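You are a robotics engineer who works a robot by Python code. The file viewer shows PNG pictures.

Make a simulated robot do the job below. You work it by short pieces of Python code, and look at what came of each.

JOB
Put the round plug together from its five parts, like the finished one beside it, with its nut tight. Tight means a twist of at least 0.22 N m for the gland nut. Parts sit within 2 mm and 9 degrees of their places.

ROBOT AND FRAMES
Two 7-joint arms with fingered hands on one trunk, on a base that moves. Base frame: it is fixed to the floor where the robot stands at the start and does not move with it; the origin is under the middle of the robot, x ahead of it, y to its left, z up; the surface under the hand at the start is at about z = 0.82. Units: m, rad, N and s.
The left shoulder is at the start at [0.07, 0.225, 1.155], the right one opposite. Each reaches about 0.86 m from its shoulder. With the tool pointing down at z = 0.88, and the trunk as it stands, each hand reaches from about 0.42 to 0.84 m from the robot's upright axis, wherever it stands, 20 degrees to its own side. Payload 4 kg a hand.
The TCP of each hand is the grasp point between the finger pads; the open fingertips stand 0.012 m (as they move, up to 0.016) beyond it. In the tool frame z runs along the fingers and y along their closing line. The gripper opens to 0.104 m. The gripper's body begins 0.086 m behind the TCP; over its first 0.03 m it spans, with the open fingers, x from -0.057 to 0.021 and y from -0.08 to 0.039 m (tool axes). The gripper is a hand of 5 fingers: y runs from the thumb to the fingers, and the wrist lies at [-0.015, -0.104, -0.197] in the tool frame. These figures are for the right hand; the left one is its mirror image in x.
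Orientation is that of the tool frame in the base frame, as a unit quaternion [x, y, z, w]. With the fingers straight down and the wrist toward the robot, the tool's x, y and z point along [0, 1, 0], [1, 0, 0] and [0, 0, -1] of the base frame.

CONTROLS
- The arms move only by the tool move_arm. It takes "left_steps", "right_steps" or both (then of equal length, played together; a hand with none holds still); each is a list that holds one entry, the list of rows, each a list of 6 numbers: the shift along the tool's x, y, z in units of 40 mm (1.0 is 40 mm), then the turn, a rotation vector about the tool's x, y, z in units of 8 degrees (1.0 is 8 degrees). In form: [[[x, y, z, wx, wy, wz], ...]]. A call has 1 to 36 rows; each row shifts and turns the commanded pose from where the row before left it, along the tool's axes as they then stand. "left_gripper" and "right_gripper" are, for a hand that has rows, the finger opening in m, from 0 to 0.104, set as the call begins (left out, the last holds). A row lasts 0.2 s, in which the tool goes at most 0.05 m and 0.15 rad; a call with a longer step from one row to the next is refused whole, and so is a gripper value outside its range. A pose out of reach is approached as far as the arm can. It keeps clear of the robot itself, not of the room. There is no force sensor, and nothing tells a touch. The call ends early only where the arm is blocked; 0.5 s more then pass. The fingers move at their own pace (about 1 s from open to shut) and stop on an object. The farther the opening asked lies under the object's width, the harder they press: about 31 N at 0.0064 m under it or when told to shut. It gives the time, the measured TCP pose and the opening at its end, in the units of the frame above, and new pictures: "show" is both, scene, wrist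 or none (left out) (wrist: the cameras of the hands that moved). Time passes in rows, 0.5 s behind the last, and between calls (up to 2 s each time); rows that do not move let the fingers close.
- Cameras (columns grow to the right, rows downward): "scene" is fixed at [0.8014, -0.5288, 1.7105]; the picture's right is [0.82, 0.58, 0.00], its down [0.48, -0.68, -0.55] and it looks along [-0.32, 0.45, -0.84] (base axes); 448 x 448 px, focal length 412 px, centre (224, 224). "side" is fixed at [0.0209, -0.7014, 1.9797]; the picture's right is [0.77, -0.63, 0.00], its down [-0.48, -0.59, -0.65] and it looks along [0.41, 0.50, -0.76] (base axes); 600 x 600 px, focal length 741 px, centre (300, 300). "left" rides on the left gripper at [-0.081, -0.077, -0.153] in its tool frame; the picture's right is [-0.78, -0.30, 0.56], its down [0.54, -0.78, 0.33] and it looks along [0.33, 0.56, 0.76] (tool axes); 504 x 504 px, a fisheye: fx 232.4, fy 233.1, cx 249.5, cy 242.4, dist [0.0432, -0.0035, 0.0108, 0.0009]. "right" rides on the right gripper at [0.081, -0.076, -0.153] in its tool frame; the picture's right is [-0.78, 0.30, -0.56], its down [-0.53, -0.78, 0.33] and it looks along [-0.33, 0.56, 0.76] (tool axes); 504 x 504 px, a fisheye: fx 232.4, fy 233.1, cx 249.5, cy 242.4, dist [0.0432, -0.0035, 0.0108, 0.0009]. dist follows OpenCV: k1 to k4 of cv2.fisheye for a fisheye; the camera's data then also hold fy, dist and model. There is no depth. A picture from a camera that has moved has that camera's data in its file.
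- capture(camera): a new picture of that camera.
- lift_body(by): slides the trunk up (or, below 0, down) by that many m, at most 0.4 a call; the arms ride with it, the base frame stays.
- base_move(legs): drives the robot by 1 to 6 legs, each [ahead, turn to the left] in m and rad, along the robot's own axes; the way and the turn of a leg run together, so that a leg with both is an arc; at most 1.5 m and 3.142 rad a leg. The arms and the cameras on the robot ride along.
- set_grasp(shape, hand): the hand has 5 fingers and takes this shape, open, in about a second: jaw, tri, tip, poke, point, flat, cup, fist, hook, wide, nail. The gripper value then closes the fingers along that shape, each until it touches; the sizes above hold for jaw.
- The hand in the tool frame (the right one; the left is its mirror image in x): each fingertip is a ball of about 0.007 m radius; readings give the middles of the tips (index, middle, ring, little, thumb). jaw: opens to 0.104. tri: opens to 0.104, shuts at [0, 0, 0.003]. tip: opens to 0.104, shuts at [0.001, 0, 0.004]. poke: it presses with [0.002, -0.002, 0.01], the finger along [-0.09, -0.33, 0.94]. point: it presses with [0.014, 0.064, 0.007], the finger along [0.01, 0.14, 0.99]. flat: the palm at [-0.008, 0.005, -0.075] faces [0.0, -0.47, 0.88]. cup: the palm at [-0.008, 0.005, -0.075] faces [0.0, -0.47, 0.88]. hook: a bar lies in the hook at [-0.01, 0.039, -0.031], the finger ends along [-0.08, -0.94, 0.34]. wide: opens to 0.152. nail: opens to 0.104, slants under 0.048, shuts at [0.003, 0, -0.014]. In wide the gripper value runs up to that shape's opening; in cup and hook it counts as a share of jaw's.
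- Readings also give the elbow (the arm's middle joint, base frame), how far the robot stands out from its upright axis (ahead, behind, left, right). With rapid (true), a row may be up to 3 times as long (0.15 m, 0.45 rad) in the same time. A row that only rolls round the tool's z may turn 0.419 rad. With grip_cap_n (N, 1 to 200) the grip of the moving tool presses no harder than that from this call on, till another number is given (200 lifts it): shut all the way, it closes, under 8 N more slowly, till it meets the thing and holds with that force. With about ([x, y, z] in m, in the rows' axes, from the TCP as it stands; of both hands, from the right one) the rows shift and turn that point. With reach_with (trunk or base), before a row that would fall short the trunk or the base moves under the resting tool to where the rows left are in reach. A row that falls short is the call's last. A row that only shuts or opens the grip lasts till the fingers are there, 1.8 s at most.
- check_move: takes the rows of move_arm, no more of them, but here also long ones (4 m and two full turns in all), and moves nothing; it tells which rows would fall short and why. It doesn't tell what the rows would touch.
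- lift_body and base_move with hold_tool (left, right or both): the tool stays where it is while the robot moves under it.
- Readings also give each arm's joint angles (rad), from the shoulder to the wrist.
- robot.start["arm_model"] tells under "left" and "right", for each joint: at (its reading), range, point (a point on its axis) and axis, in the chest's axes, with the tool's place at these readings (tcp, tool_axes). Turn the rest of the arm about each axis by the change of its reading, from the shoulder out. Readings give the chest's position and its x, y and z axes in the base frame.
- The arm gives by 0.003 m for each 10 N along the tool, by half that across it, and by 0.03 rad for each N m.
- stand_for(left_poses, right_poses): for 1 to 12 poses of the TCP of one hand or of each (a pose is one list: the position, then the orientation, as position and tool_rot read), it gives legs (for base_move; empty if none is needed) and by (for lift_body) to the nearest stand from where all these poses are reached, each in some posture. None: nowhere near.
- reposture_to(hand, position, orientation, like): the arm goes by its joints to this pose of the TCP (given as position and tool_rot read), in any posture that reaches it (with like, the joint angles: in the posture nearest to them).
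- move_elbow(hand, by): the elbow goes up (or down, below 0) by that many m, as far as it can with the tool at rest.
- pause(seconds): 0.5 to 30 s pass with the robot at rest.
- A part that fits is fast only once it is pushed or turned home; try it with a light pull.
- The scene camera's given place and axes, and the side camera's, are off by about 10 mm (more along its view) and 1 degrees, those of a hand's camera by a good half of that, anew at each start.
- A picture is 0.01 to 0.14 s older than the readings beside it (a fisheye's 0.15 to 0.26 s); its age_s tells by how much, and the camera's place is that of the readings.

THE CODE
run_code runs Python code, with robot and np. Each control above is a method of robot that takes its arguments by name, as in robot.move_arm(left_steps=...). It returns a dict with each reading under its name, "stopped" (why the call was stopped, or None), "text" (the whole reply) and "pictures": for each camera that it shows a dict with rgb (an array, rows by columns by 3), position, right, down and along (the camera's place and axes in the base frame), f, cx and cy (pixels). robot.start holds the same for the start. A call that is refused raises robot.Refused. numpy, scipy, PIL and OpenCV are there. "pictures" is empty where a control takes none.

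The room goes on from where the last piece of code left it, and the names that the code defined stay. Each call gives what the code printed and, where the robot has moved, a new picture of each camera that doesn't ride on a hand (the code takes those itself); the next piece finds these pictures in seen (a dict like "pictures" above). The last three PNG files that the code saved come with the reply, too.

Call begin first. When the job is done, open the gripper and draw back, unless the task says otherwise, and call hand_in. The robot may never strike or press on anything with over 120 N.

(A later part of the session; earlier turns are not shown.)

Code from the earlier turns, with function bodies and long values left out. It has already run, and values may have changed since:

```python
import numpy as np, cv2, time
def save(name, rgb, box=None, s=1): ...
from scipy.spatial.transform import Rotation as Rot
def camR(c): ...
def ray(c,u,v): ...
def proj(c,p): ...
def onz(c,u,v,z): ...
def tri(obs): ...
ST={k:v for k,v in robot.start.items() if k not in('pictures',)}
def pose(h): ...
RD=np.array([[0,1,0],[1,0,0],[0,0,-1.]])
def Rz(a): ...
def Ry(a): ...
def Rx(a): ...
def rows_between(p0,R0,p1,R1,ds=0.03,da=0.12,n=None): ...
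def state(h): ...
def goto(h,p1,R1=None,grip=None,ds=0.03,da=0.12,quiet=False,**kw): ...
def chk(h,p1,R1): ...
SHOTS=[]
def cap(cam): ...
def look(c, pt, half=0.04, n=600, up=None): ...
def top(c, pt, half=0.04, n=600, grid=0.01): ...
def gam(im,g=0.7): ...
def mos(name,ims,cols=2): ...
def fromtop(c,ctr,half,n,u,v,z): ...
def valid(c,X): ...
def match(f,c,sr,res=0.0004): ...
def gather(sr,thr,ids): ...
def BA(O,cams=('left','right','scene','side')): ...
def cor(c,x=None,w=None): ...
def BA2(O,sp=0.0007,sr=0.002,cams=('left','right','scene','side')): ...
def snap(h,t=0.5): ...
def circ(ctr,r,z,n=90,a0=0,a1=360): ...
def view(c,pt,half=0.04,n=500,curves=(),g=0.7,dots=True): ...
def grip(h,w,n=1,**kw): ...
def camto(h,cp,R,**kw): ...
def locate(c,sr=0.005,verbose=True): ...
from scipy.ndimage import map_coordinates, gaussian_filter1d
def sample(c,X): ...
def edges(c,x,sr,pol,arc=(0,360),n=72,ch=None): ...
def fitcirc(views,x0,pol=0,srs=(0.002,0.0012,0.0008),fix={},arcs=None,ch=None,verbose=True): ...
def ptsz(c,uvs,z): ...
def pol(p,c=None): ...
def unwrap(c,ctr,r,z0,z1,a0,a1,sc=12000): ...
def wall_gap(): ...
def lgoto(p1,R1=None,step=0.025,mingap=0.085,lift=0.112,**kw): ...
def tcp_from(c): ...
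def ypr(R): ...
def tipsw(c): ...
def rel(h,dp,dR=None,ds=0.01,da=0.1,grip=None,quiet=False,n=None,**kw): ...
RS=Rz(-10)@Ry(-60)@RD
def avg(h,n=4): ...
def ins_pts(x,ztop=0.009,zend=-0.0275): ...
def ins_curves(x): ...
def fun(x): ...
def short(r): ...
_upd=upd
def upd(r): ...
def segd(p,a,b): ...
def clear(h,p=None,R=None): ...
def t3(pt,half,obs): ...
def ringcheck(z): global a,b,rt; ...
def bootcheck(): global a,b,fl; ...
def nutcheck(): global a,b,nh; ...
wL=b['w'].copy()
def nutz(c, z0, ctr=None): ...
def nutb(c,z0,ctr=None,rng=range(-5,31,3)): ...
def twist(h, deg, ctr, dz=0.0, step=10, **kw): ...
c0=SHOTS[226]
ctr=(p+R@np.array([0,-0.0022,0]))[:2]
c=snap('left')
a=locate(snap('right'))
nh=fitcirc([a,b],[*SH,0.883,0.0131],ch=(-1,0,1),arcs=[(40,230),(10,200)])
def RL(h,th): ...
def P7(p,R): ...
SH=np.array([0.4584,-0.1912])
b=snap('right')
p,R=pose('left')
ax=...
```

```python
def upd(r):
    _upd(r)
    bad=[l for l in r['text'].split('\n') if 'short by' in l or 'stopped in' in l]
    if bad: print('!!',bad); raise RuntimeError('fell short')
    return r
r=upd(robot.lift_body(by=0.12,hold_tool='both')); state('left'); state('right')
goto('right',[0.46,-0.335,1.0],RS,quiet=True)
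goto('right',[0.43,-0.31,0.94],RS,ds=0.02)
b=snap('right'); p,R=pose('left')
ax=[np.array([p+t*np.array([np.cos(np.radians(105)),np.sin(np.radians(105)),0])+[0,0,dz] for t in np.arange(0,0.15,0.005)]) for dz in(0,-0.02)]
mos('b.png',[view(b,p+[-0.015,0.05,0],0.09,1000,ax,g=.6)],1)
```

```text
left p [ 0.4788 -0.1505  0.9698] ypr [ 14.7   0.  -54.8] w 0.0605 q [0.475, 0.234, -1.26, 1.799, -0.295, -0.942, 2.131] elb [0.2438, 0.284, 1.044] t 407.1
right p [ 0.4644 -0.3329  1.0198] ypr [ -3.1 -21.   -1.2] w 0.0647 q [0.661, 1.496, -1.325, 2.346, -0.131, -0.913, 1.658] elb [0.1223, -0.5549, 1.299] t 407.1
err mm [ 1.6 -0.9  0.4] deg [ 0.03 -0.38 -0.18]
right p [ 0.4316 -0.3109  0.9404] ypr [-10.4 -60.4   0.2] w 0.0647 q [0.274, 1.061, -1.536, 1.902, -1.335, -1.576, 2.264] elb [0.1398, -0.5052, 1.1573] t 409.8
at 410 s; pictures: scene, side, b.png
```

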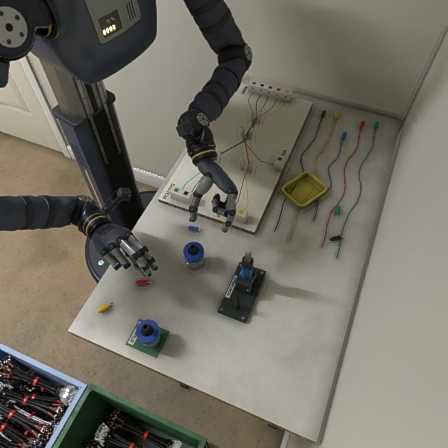

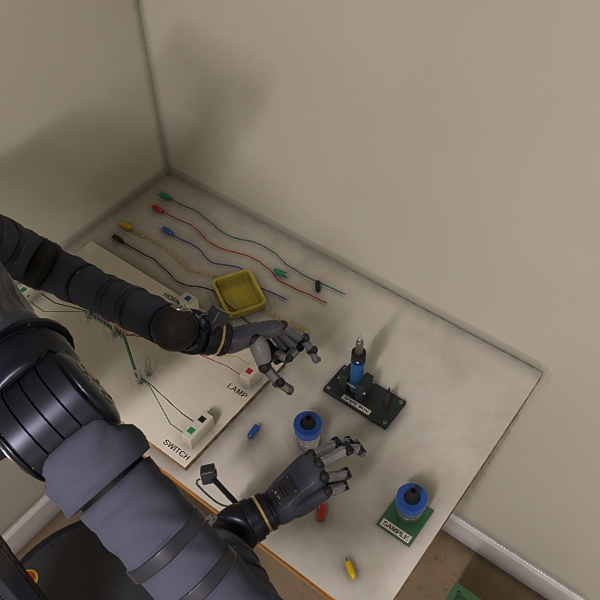

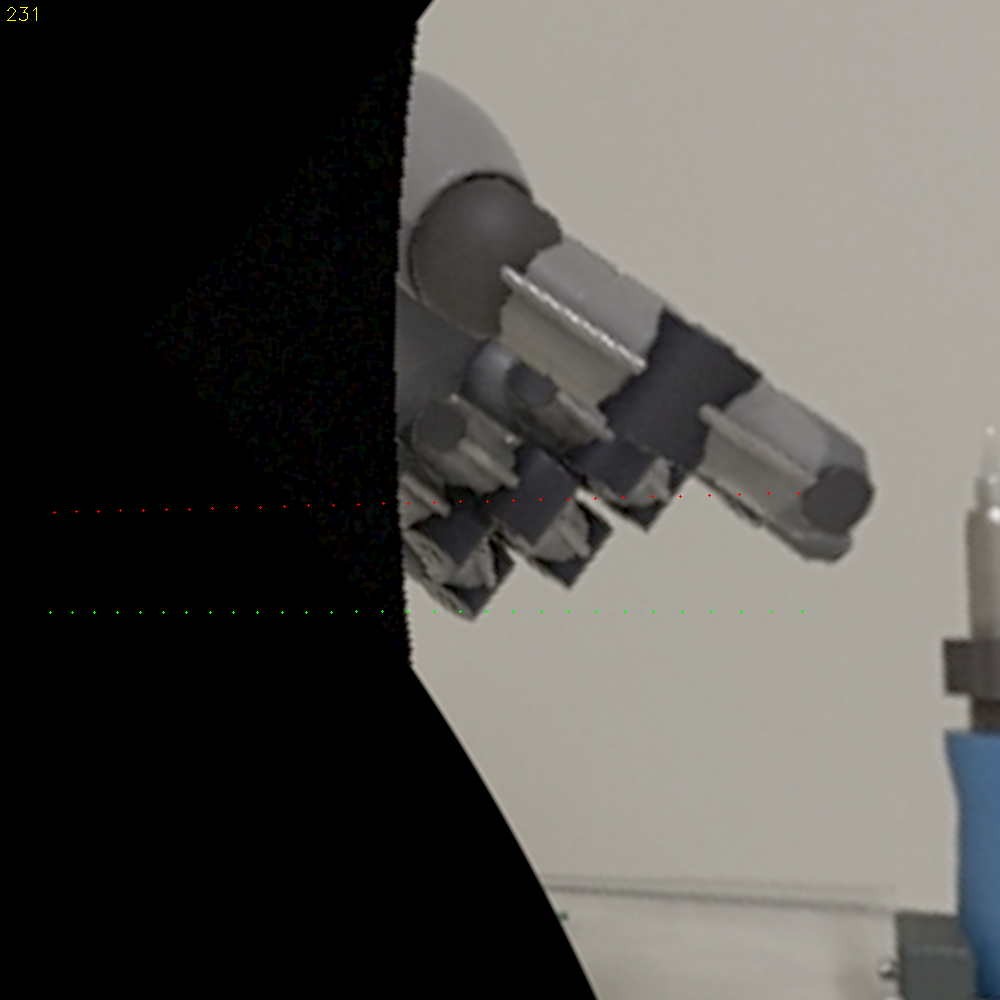

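```python
BK=np.array([np.cos(np.radians(105)),np.sin(np.radians(105)),0]); R=RL(-75,35)
G=np.array([*SH,0.846])+0.003*BK
goto('right',[0.43,-0.31,0.915],RS,ds=0.02,quiet=True)
goto('left',G+0.012*BK+[0,0,0.085],R,grip=0.075,ds=0.02)
goto('left',G+0.012*BK+[0,0,0.02],R,ds=0.012)
upd(robot.pause(seconds=0.5)); a=locate(cap('left')); b=cap('right'); print(tcp_from(a)[0],ST['left_fingertips'])
mos('b.png',[view(c,[*SH,0.86]+0.02*BK,0.08,800,[circ(SH,0.0247,0.882),tipsw(a)],g=.6) for c in(a,b)],2)
```

```text
err mm [-0.   0.6 -2. ] deg [0.01 0.25 0.08]
left p [ 0.4545 -0.1761  0.929 ] ypr [ 15.1   0.2 -54.9] w 0.0748 q [0.387, 0.159, -1.295, 1.688, -0.454, -0.901, 2.206] elb [0.2177, 0.257, 1.0289] t 412.1
err mm [-0.   0.8  1.2] deg [ 0.16 -0.31  0.2 ]
left p [ 0.4545 -0.1759  0.8672] ypr [ 15.2  -0.3 -54.9] w 0.0748 q [0.325, 0.124, -1.286, 1.477, -0.628, -0.731, 2.346] elb [0.2008, 0.2442, 1.0206] t 413.6
loc 232 13 [ 0.3  0.6 -0.3  0.4  0.6  1.4] res 0.13
[ 0.454  -0.1759  0.8683] [[0.0001, 0.0441, 0.0043], [0.0096, -0.0031, -0.0463], [0.0248, -0.0066, -0.0534], [0.0361, -0.0075, -0.062], [0.0004, -0.0462, 0.0032]]
at 414 s; pictures: scene, side, b.png
```

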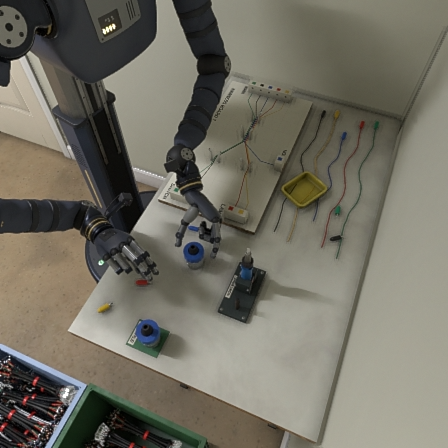

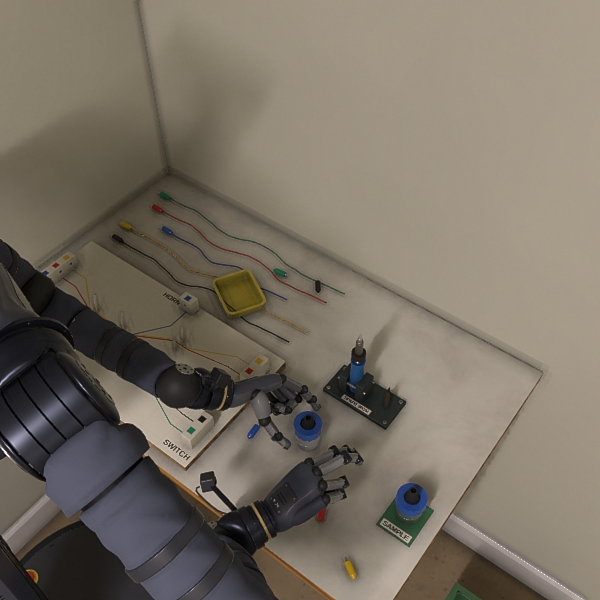

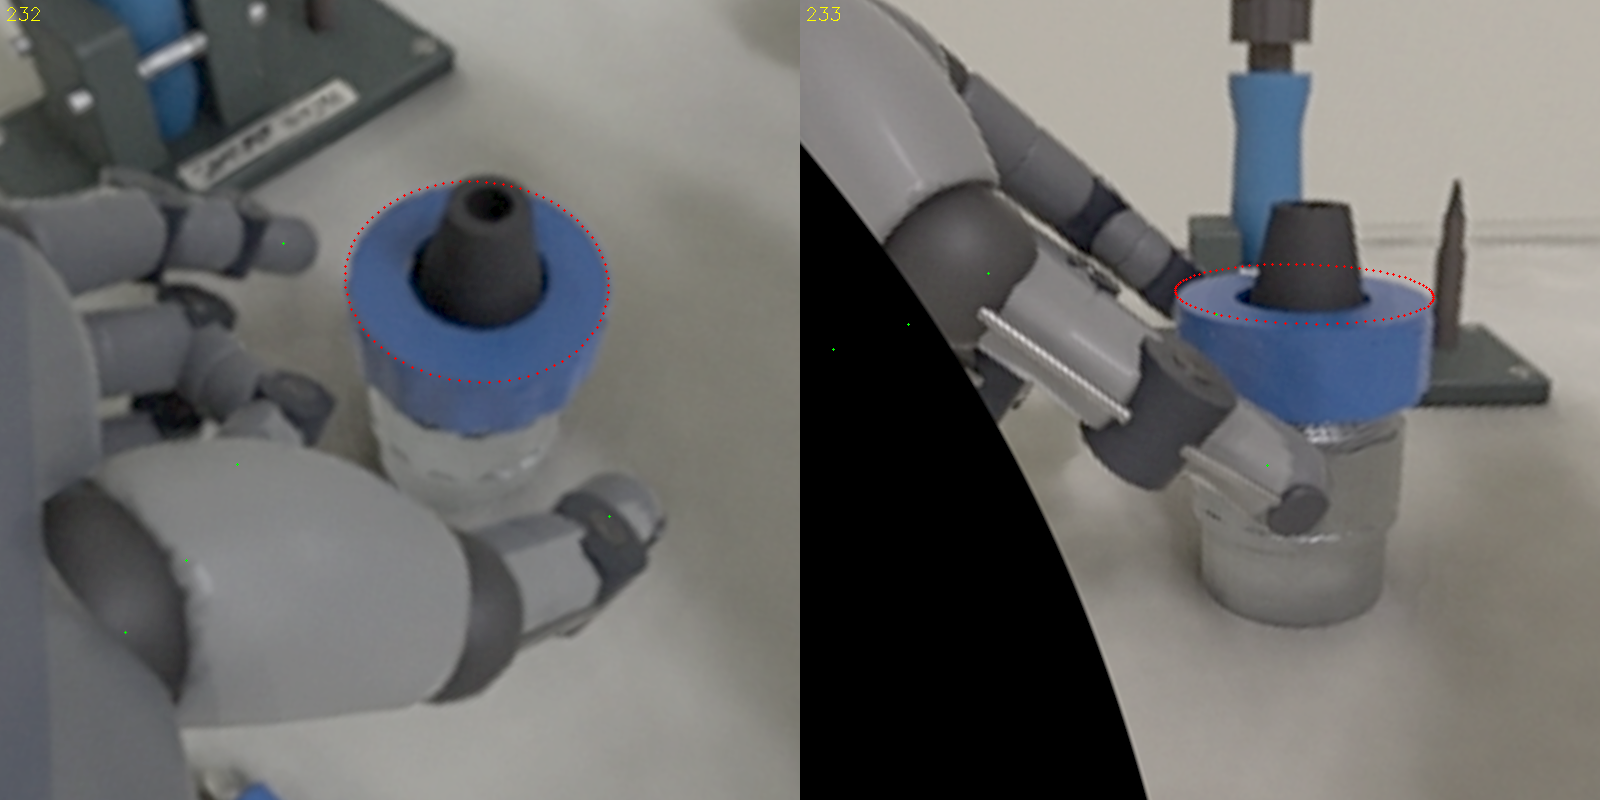

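```python
goto('right',[0.42,-0.29,0.905],Rz(2)@Ry(-60)@RD,ds=0.02,quiet=True)
rel('left',[0,0,-0.0215]-0.006*BK,ds=0.006,quiet=True)
rel('left',-0.0065*BK,ds=0.003,grip=0.056)
upd(robot.pause(seconds=0.5)); a=locate(cap('left')); b=cap('right'); print(tcp_from(a)[0],G,tipsw(a)[[0,4]],tipsw(a)[[0,4]].mean(0))
mos('b.png',[view(a,[*SH,0.85],0.06,800,[circ(SH,0.0247,0.882),tipsw(a)],g=.6),view(b,[*SH,0.85]+0.03*BK,0.075,800,[tipsw(a)],g=.6)],2)
```

```text
left p [ 0.4582 -0.1879  0.8465] ypr [ 15.2  -0.3 -54.9] w 0.0568 q [0.323, 0.07, -1.286, 1.361, -0.693, -0.684, 2.41] elb [0.2014, 0.2292, 1.0174] t 417.0
loc 234 12 [-0.2  0.5  0.1  1.8  0.5 -0.6] res 0.11
[ 0.4578 -0.1879  0.8469] [ 0.4576 -0.1883  0.846 ] [[ 0.4927 -0.1828  0.8448]
 [ 0.4244 -0.1994  0.8452]] [ 0.4586 -0.1911  0.845 ]
at 417 s; pictures: scene, side, b.png
```

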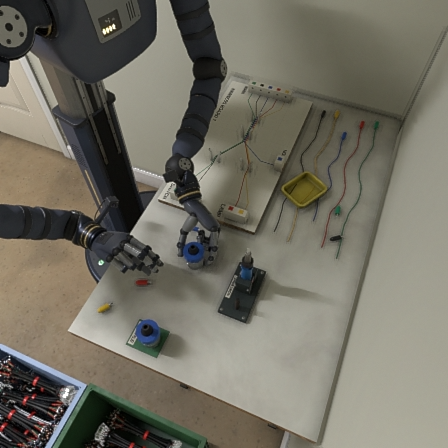

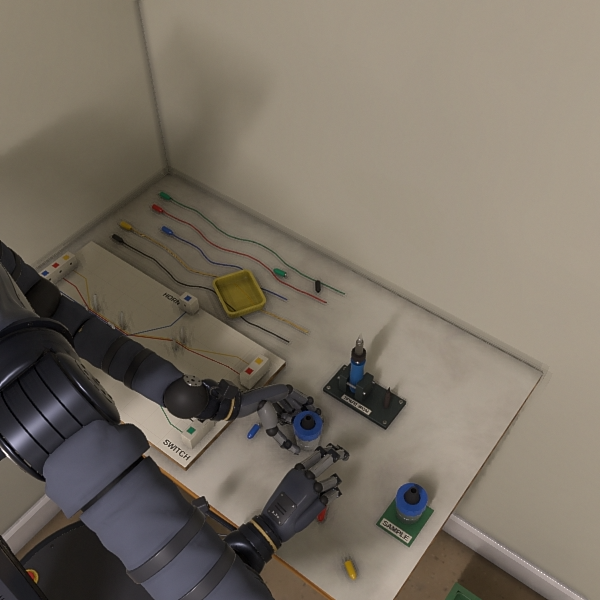

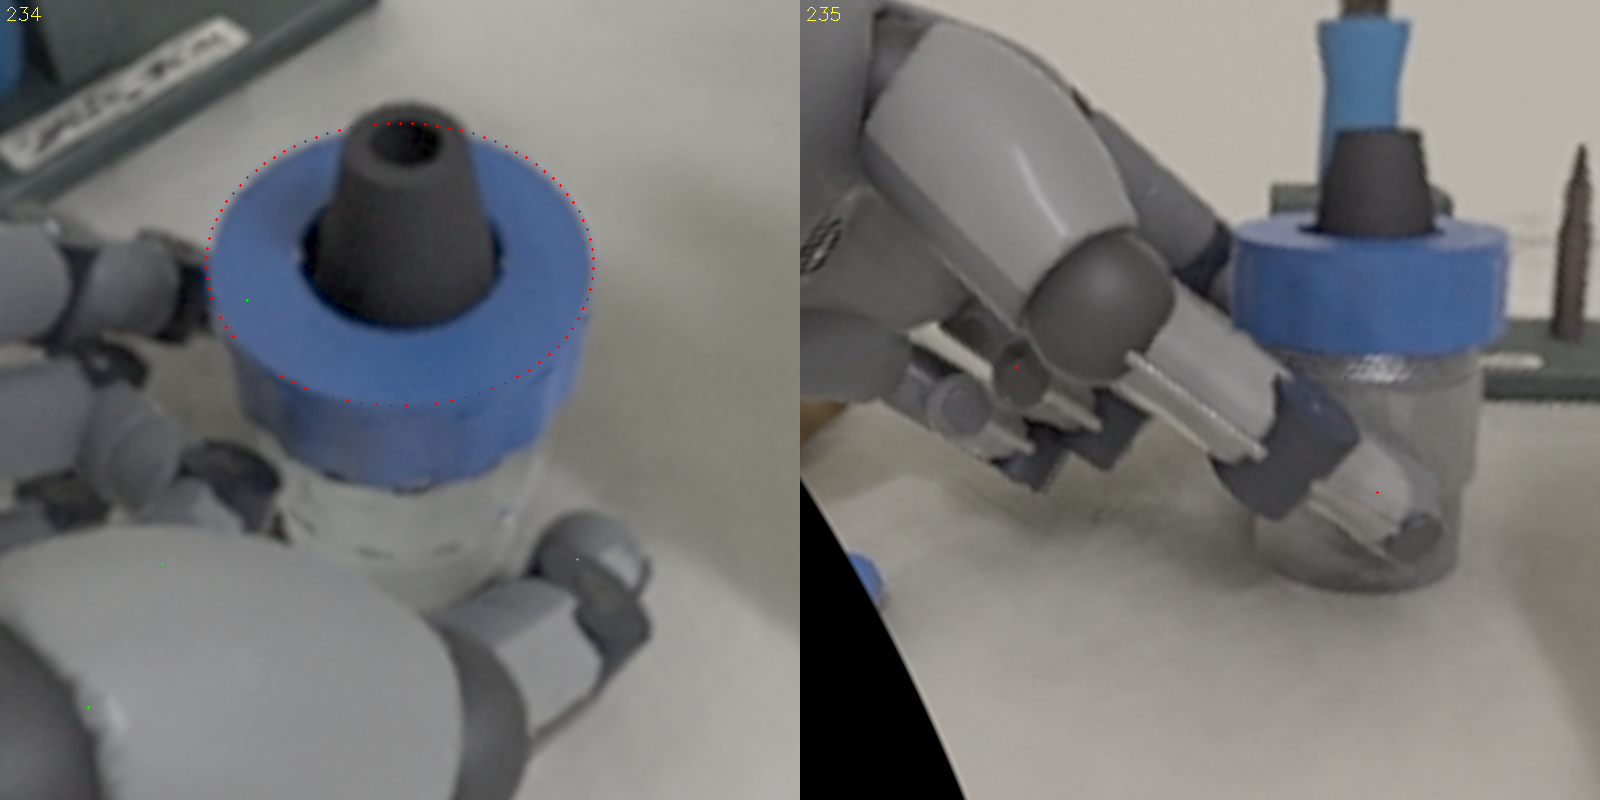

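```python
ims=[];ims2=[]
for f in(4,12,25):
    grip('left',0.0,grip_cap_n=f); grip('left',0.0,n=3); a=snap('left'); a['w']=SHOTS[234]['w']; b=cap('right')
    print(f,ST['left_gripper_width'],ST['left_fingertips'],ST['left_position'])
    ims.append(view(a,[*SH,0.855],0.05,520,[circ(SH,0.0247,0.882)],g=.6)); ims2.append(view(b,[*SH,0.855],0.055,520,[circ(SH,0.0195,0.819)],g=.6))
mos('b.png',ims+ims2,3)
```

```text
4 0.0378 [[-0.0001, 0.0247, 0.004], [0.0084, -0.0025, -0.0554], [0.0239, -0.0062, -0.0622], [0.0362, -0.0062, -0.0683], [0.001, -0.0263, 0.0033]] [0.4583, -0.188, 0.8463]
12 0.0357 [[-0.0008, 0.0235, 0.0045], [0.0093, -0.0031, -0.0585], [0.0252, -0.0046, -0.0649], [0.0372, -0.0052, -0.0704], [0.001, -0.0263, 0.0033]] [0.4582, -0.1882, 0.8464]
25 0.0311 [[0.0006, 0.0241, 0.0048], [0.0093, -0.0031, -0.0585], [0.0252, -0.0046, -0.0649], [0.0372, -0.0052, -0.0704], [-0.0004, -0.0255, 0.0028]] [0.4584, -0.1879, 0.8466]
at 424 s; pictures: scene, side, b.png
```

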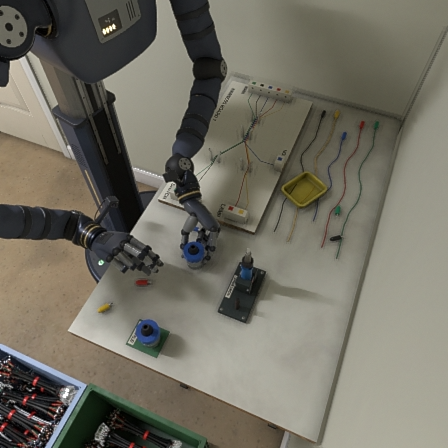

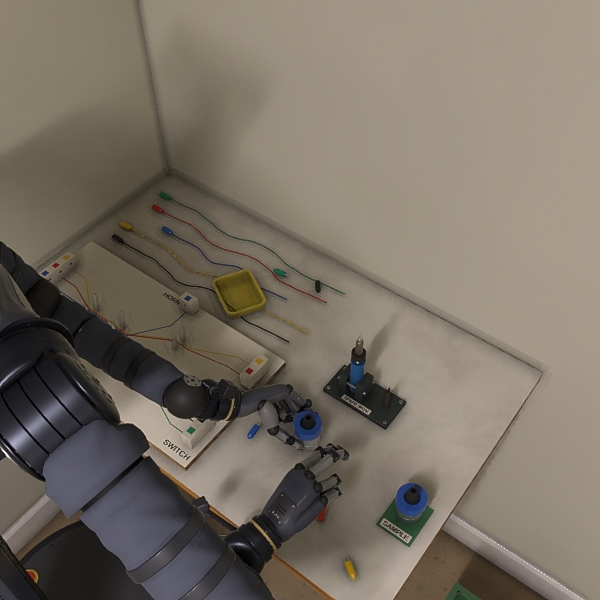

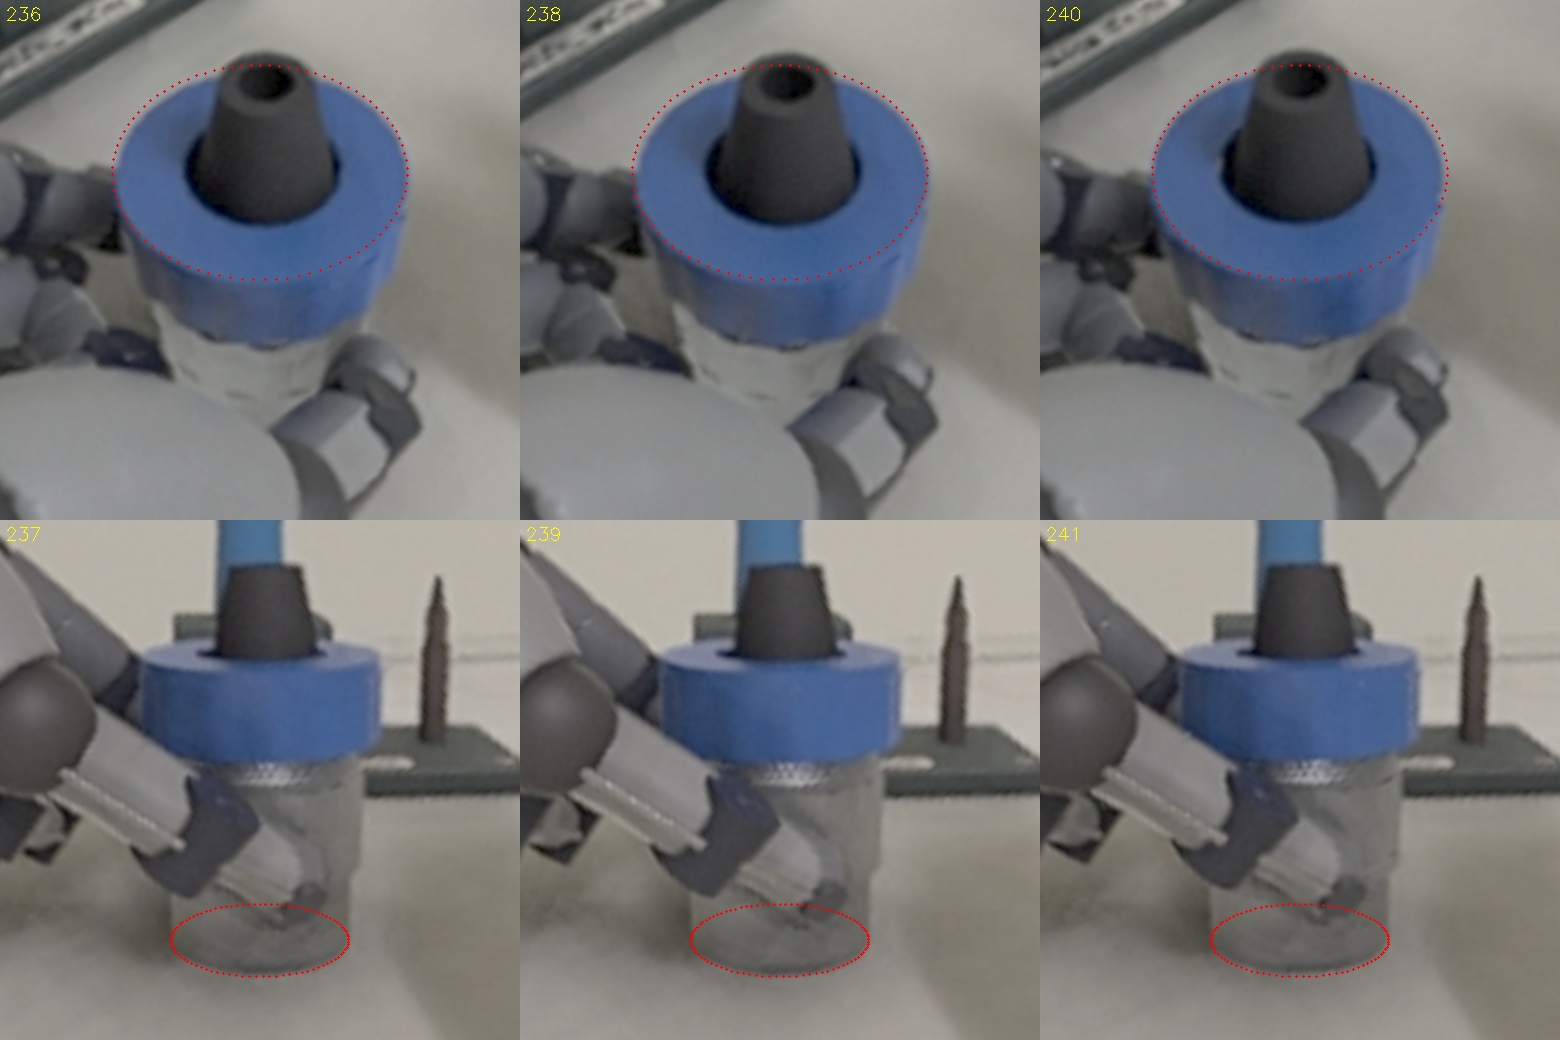

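```python
REFSIDE=SHOTS[241]; wL=SHOTS[234]['w'].copy()
goto('right',[0.43,-0.33,0.96],RS,quiet=True)
goto('right',[0.46,-0.36,1.03],Rz(0)@Ry(-30)@RD,quiet=True)
goto('right',[0.47,-0.34,1.03],Rz(40)@RD,quiet=True)
goto('right',[0.47,-0.30,1.0],Rz(100)@RD)
p0,R0=pose('right')
W=[([*SH,0.97],110),([*SH,0.885],110),([*SH,0.885],150),([*SH,0.885],70)]
rows=[]
for p,y in W:
    R=Rz(y)@RD; rows+=rows_between(p0,R0,np.array(p),R,0.04,0.14); p0,R0=np.array(p),R
print(len(rows),robot.check_move(right_steps=[rows])['text'])
```

```text
err mm [-1.3 -0.5 -0.4] deg [0.2  0.36 0.1 ]
right p [ 0.4687 -0.3005  0.9996] ypr [100.1  -0.3   0.3] w 0.0647 q [0.686, 1.056, -0.775, 1.625, 1.819, -1.442, -1.386] elb [0.2095, -0.5072, 1.2045] t 430.5
21 every row is in reach
right fingertips at the last pose, as now bent (base frame): [[0.465, -0.152, 0.882], [0.482, -0.158, 0.882], [0.481, -0.207, 0.942], [0.492, -0.212, 0.948], [0.447, -0.229, 0.883]]
at 430 s; pictures: scene, side
```

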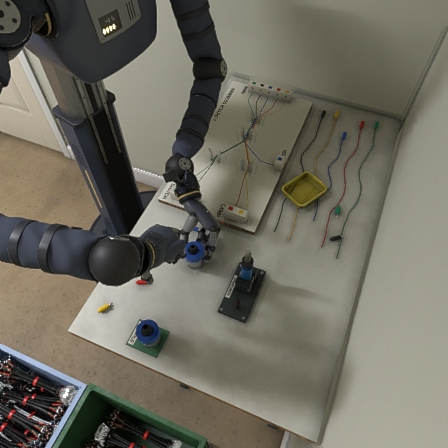

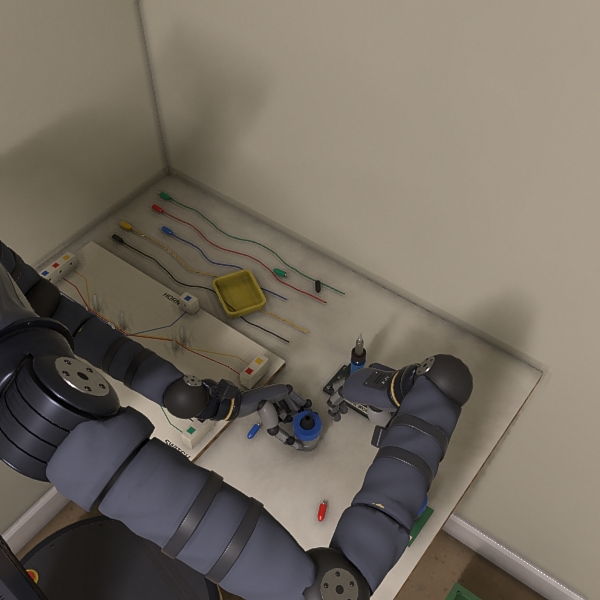

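```python
R=Rz(135)@RD
print(clear('right',np.array([*SH,0.88]),R))
goto('right',[*SH,0.97],Rz(120)@RD,quiet=True,grip=0.058)
goto('right',[*SH,0.93],R,quiet=True,ds=0.015)
goto('right',[*SH,0.90],R,ds=0.01); print(clear('right'))
upd(robot.pause(seconds=0.5)); a=locate(cap('right')); b=locate(cap('left')); print(tcp_from(a)[0],ypr(tcp_from(a)[1]))
nh=fitcirc([a,b],[*SH,0.882,0.0131],ch=(-1,0,1),arcs=[(170,360),(50,240)])
mos('b.png',[view(c,[*SH,0.88],0.07,800,[circ(nh,nh[3],nh[2]),tipsw(a)],g=.6) for c in(a,b)],2)
```

```text
{'fore': np.float64(0.079), 'hand': np.float64(0.05), 'cam': np.float64(0.094), 'wall': 0.322}
err mm [ 0.6 -1.5  1.3] deg [-0.11 -0.04  0.18]
right p [ 0.459  -0.1927  0.9013] ypr [135.2   0.1   0. ] w 0.0584 q [0.745, 0.667, -1.0, 1.429, 1.593, -1.602, -1.772] elb [0.2821, -0.4153, 1.1403] t 433.8
{'fore': np.float64(0.094), 'hand': np.float64(0.056), 'cam': np.float64(0.109), 'wall': 0.322}
loc 242 8 [-0.6  1.1  0.8  1.4  1.4  0.9] res 0.32
loc 243 10 [-1.1  0.4  0.1  1.9  0.8 -0.1] res 0.15
[ 0.4564 -0.1922  0.9007] [135.07   0.03   0.1 ]
circle mm [ 457.66 -190.4   881.01   13.21] res [0.09, 0.2]
at 434 s; pictures: scene, side, b.png
```

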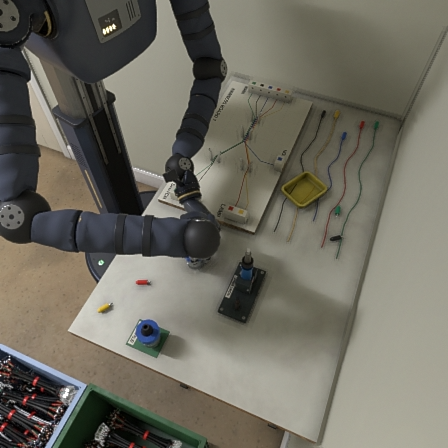

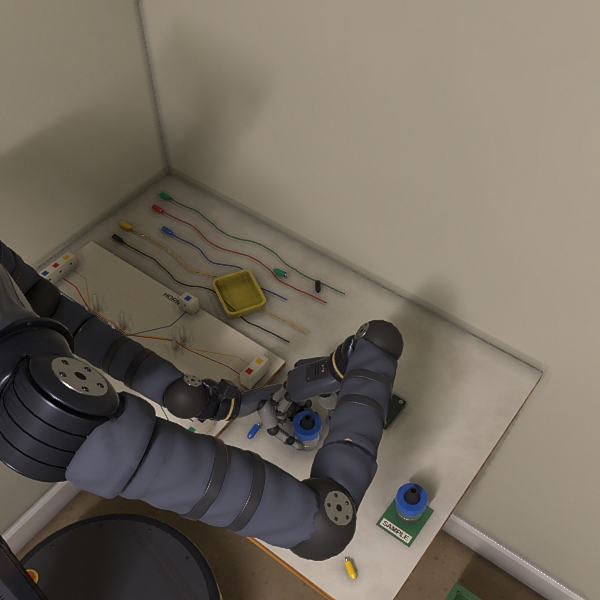

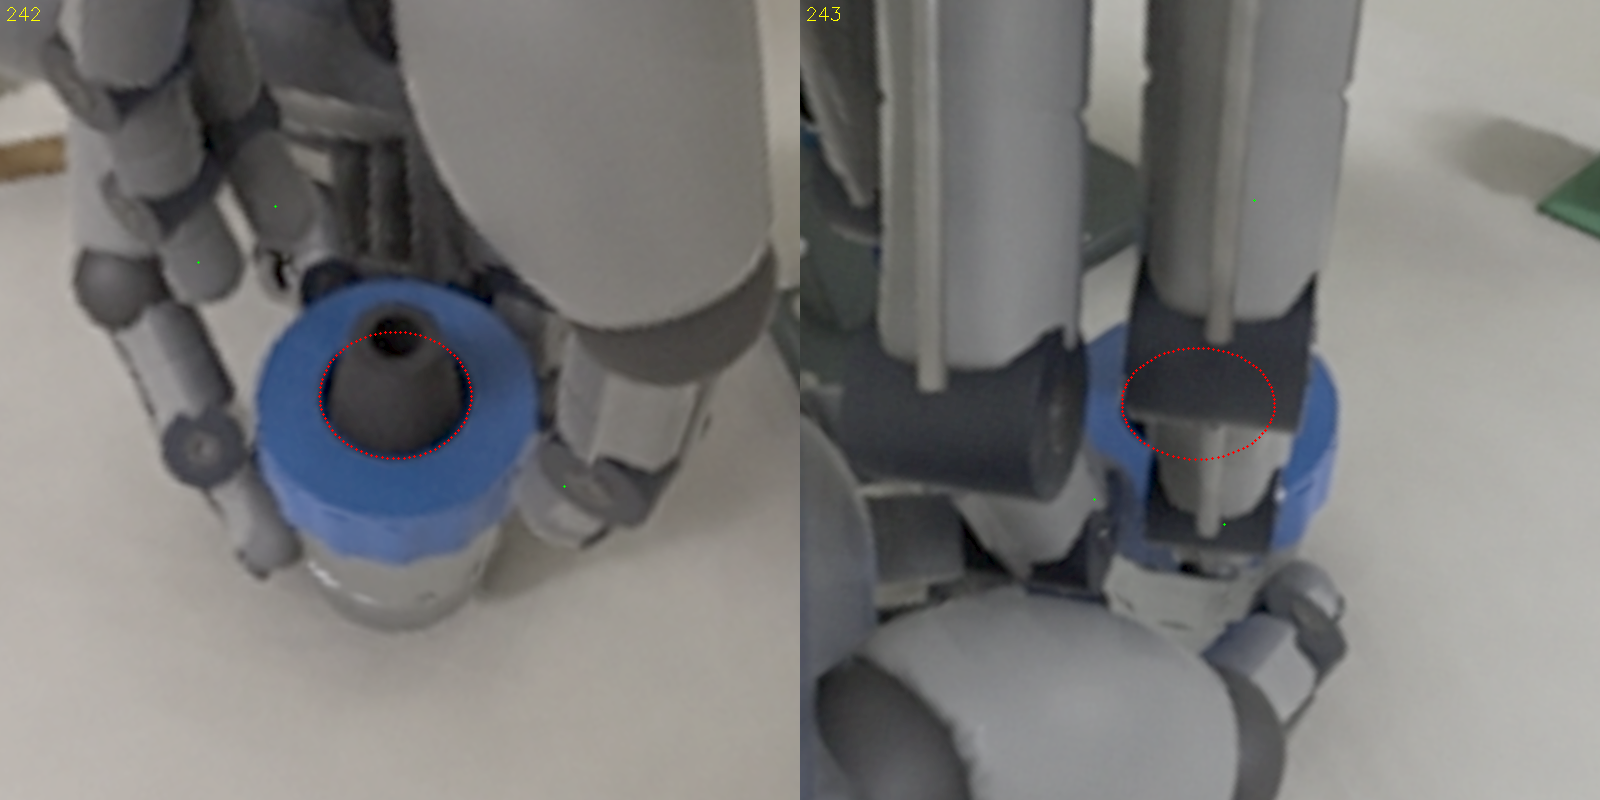

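```python
SH=np.array([0.4580,-0.1908])
rel('right',[-0.0004,0.0026,-0.005],quiet=True)
rel('right',[0,0,-0.016],ds=0.005)
AB=[0.0,-0.0015,0.0]
def rr(deg=0,down=0.0,n=None,grip=None,**kw):
    if n is None: n=max(1,int(np.ceil(abs(deg)/8)),int(np.ceil(abs(down)/0.005)))
    a={'right_steps':[[[0,0,down/n/0.04,0,0,deg/n/8]]*n],'about':AB}
    if grip is not None: a['right_gripper']=grip
    return upd(robot.move_arm(**a,**kw))
a0=snap('right')
grip('right',0.0,grip_cap_n=8); grip('right',0.0,n=2); a1=snap('right'); print(ST['right_fingertips'],ST['left_fingertips'][0],ST['left_fingertips'][4])
rr(0,0.001); rr(60,0.0003); state('right'); a2=snap('right'); b2=cap('left'); b2['w']=wL; print(ST['right_fingertips'],ST['left_fingertips'][0],ST['left_fingertips'][4])
mos('b.png',[view(c,[*SH,0.87],0.06,650,[circ(SH,0.0131,0.8815)],g=.6) for c in(a0,a1,a2,b2)],2)
```

```text
right p [ 0.4595 -0.1894  0.8833] ypr [134.8  -0.5  -0.1] w 0.0577 q [0.73, 0.641, -1.005, 1.374, 1.58, -1.58, -1.81] elb [0.2816, -0.41, 1.1317] t 436.0
[[0.0093, 0.0272, 0.0041], [-0.0082, 0.0264, 0.0044], [-0.0249, -0.0038, -0.0641], [-0.037, -0.0053, -0.0701], [0.0001, -0.0314, 0.003]] [0.0006, 0.0241, 0.0048] [0.0004, -0.0262, 0.0031]
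right p [ 0.4568 -0.1881  0.8798] ypr [76.  -0.3 -0.2] w 0.0419 q [0.426, 0.871, -0.841, 1.744, 1.372, -0.948, -0.857] elb [0.1939, -0.466, 1.1342] t 441.7
[[0.0093, 0.0272, 0.0041], [-0.0067, 0.0268, 0.0041], [-0.0249, -0.0038, -0.0641], [-0.037, -0.0053, -0.0701], [0.0004, -0.0311, 0.0026]] [0.001, 0.0232, 0.0026] [0.0011, -0.0272, 0.0038]
at 442 s; pictures: scene, side, b.png
```

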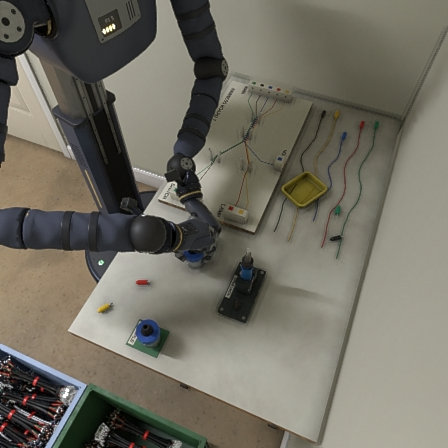

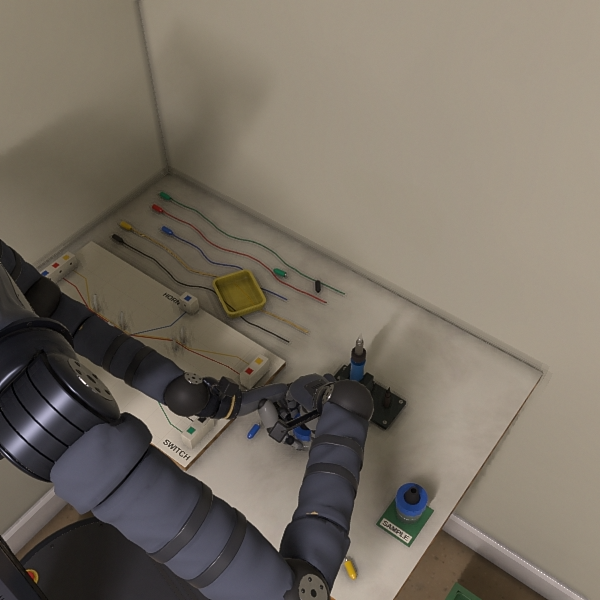

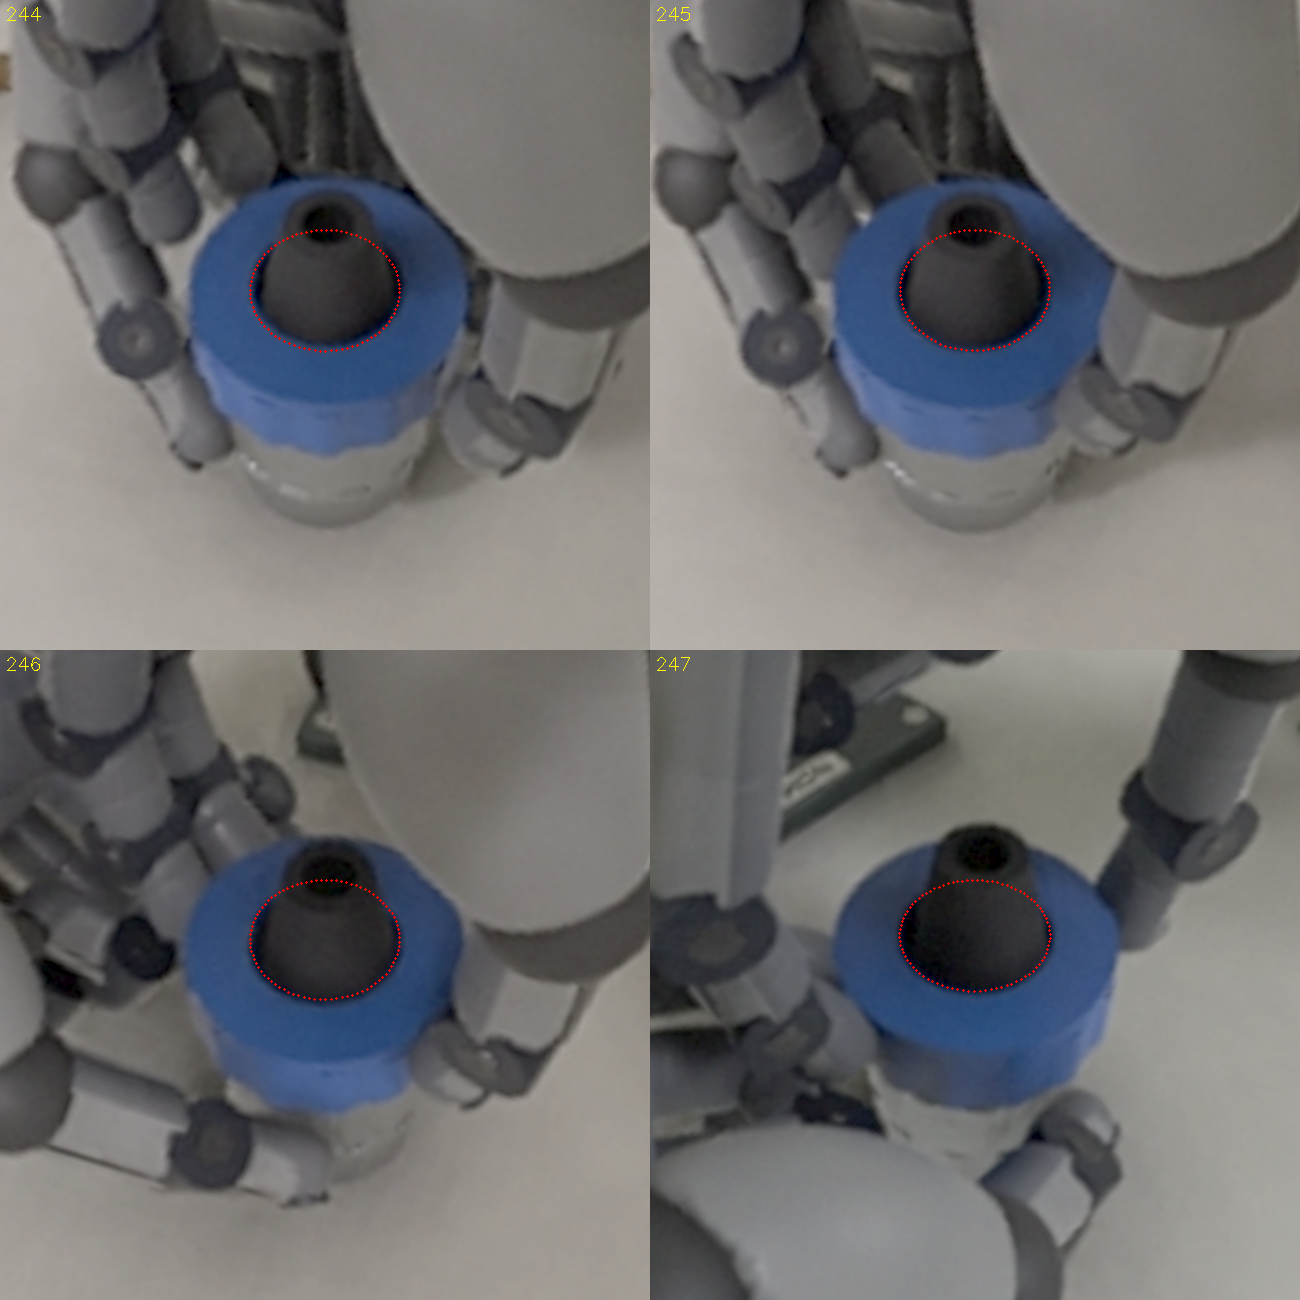

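```python
rr(-6,-0.001)            # back off the stroke end a little
grip('right',0.055); rr(0,-0.014); state('right')
b=snap('left'); b['w']=wL
def hole(c,z0,arc):
    return fitcirc([c],[*SH,z0,0.0131],ch=(-1,0,1),arcs=[arc],fix={3:0.0131,2:z0},verbose=False)
def stroke(deg=42,f=8,dz=0.0002,log=True):
    rr(-deg); rr(0,0.0125); s0=(ST['right_position'],ypr(pose('right')[1]))
    grip('right',0.0,grip_cap_n=f); grip('right',0.0,n=1)
    rr(0,0.001); rr(deg,dz); s1=(ST['right_position'],ypr(pose('right')[1]))
    rr(0,-0.001); grip('right',0.055); rr(0,-0.0125); s2=(ST['right_position'],ypr(pose('right')[1]))
    if log: print(s0,s1,s2)
ims=[view(b,[*SH,0.87],0.045,520,[circ(SH,0.0131,0.8815)],g=.6)]; B=[b]
for k in range(2):
    stroke(); b=snap('left'); b['w']=wL; B.append(b); ims.append(view(b,[*SH,0.87],0.045,520,[circ(SH,0.0131,0.8815)],g=.6))
print([round(nutb(c,0.864,rng=range(-15,31,3)),4) for c in [SHOTS[240]]+B])
mos('b.png',ims,3)
```

```text
right p [ 0.4593 -0.1895  0.8949] ypr [80.8 -0.  -0.2] w 0.0585 q [0.469, 0.871, -0.841, 1.74, 1.424, -1.023, -0.929] elb [0.2037, -0.4682, 1.1376] t 445.5
([0.4585, -0.1889, 0.8804], array([122.88,  -0.11,  -0.03])) ([0.4589, -0.1891, 0.8805], array([81.4 , -0.22,  0.13])) ([0.46, -0.1895, 0.8933], array([80.82,  0.2 , -0.36]))
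([0.4584, -0.1892, 0.8809], array([122.88,   0.22,   0.06])) ([0.4588, -0.1891, 0.8809], array([81.4 , -0.11,  0.01])) ([0.4594, -0.1894, 0.894], array([80.94,  0.  ,  0.  ]))
[np.float64(0.865), np.float64(0.8626), np.float64(0.8637), np.float64(0.8638)]
at 466 s; pictures: scene, side, b.png
```

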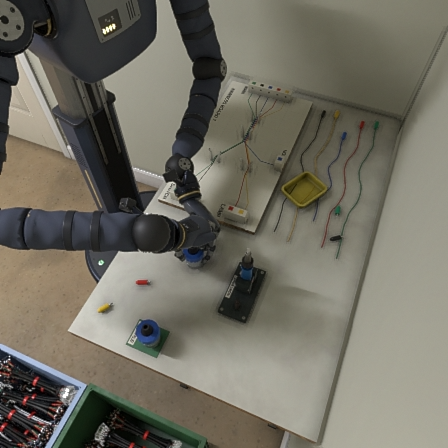

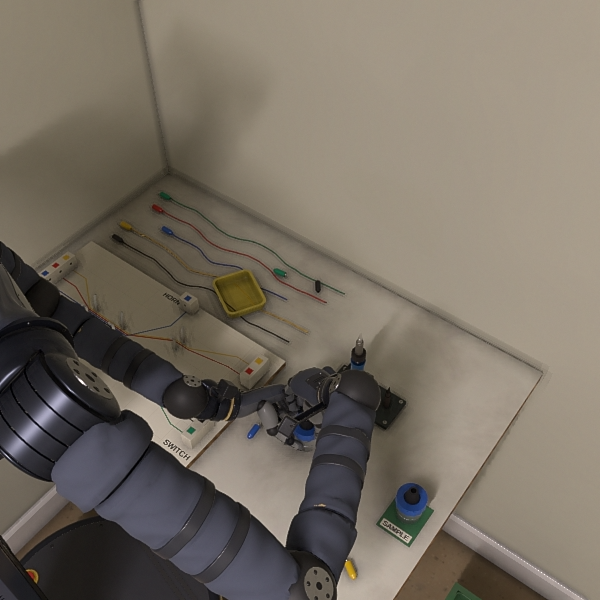

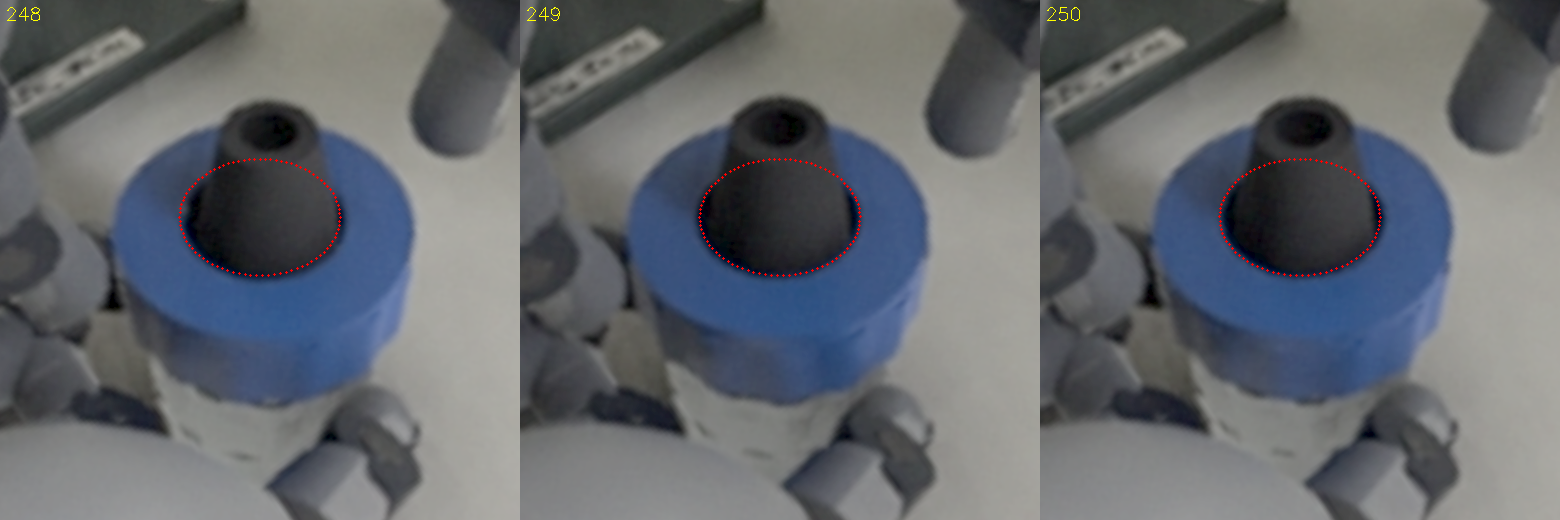

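```python
def ribs(c,ctr,z0,span=55):
    cc=cor(c); az=np.degrees(np.arctan2(*(cc['position'][:2]-ctr)[::-1])); A=np.arange(az-span,az+span,1.0); out=[]
    for ang in np.radians(A):
        zs=np.arange(z0-0.005,z0+0.005,0.00005)
        I=sample(cc,np.c_[np.full(len(zs),ctr[0]+0.0245*np.cos(ang)),np.full(len(zs),ctr[1]+0.0245*np.sin(ang)),zs])
        g=gaussian_filter1d(I[:,2]-I[:,0],8,order=1); out.append(zs[g.argmax()])
    return A,np.array(out)
ims=[unwrap(SHOTS[i],SH,0.0245,0.856,0.884,int(a0),int(a0)-130,9000) for i,a0 in((240,210),(247,210),(248,210),(249,210),(250,210),(244,335),(245,335),(246,275))]
mos('b.png',ims,3)
```

```text
at 466 s; pictures: b.png
```

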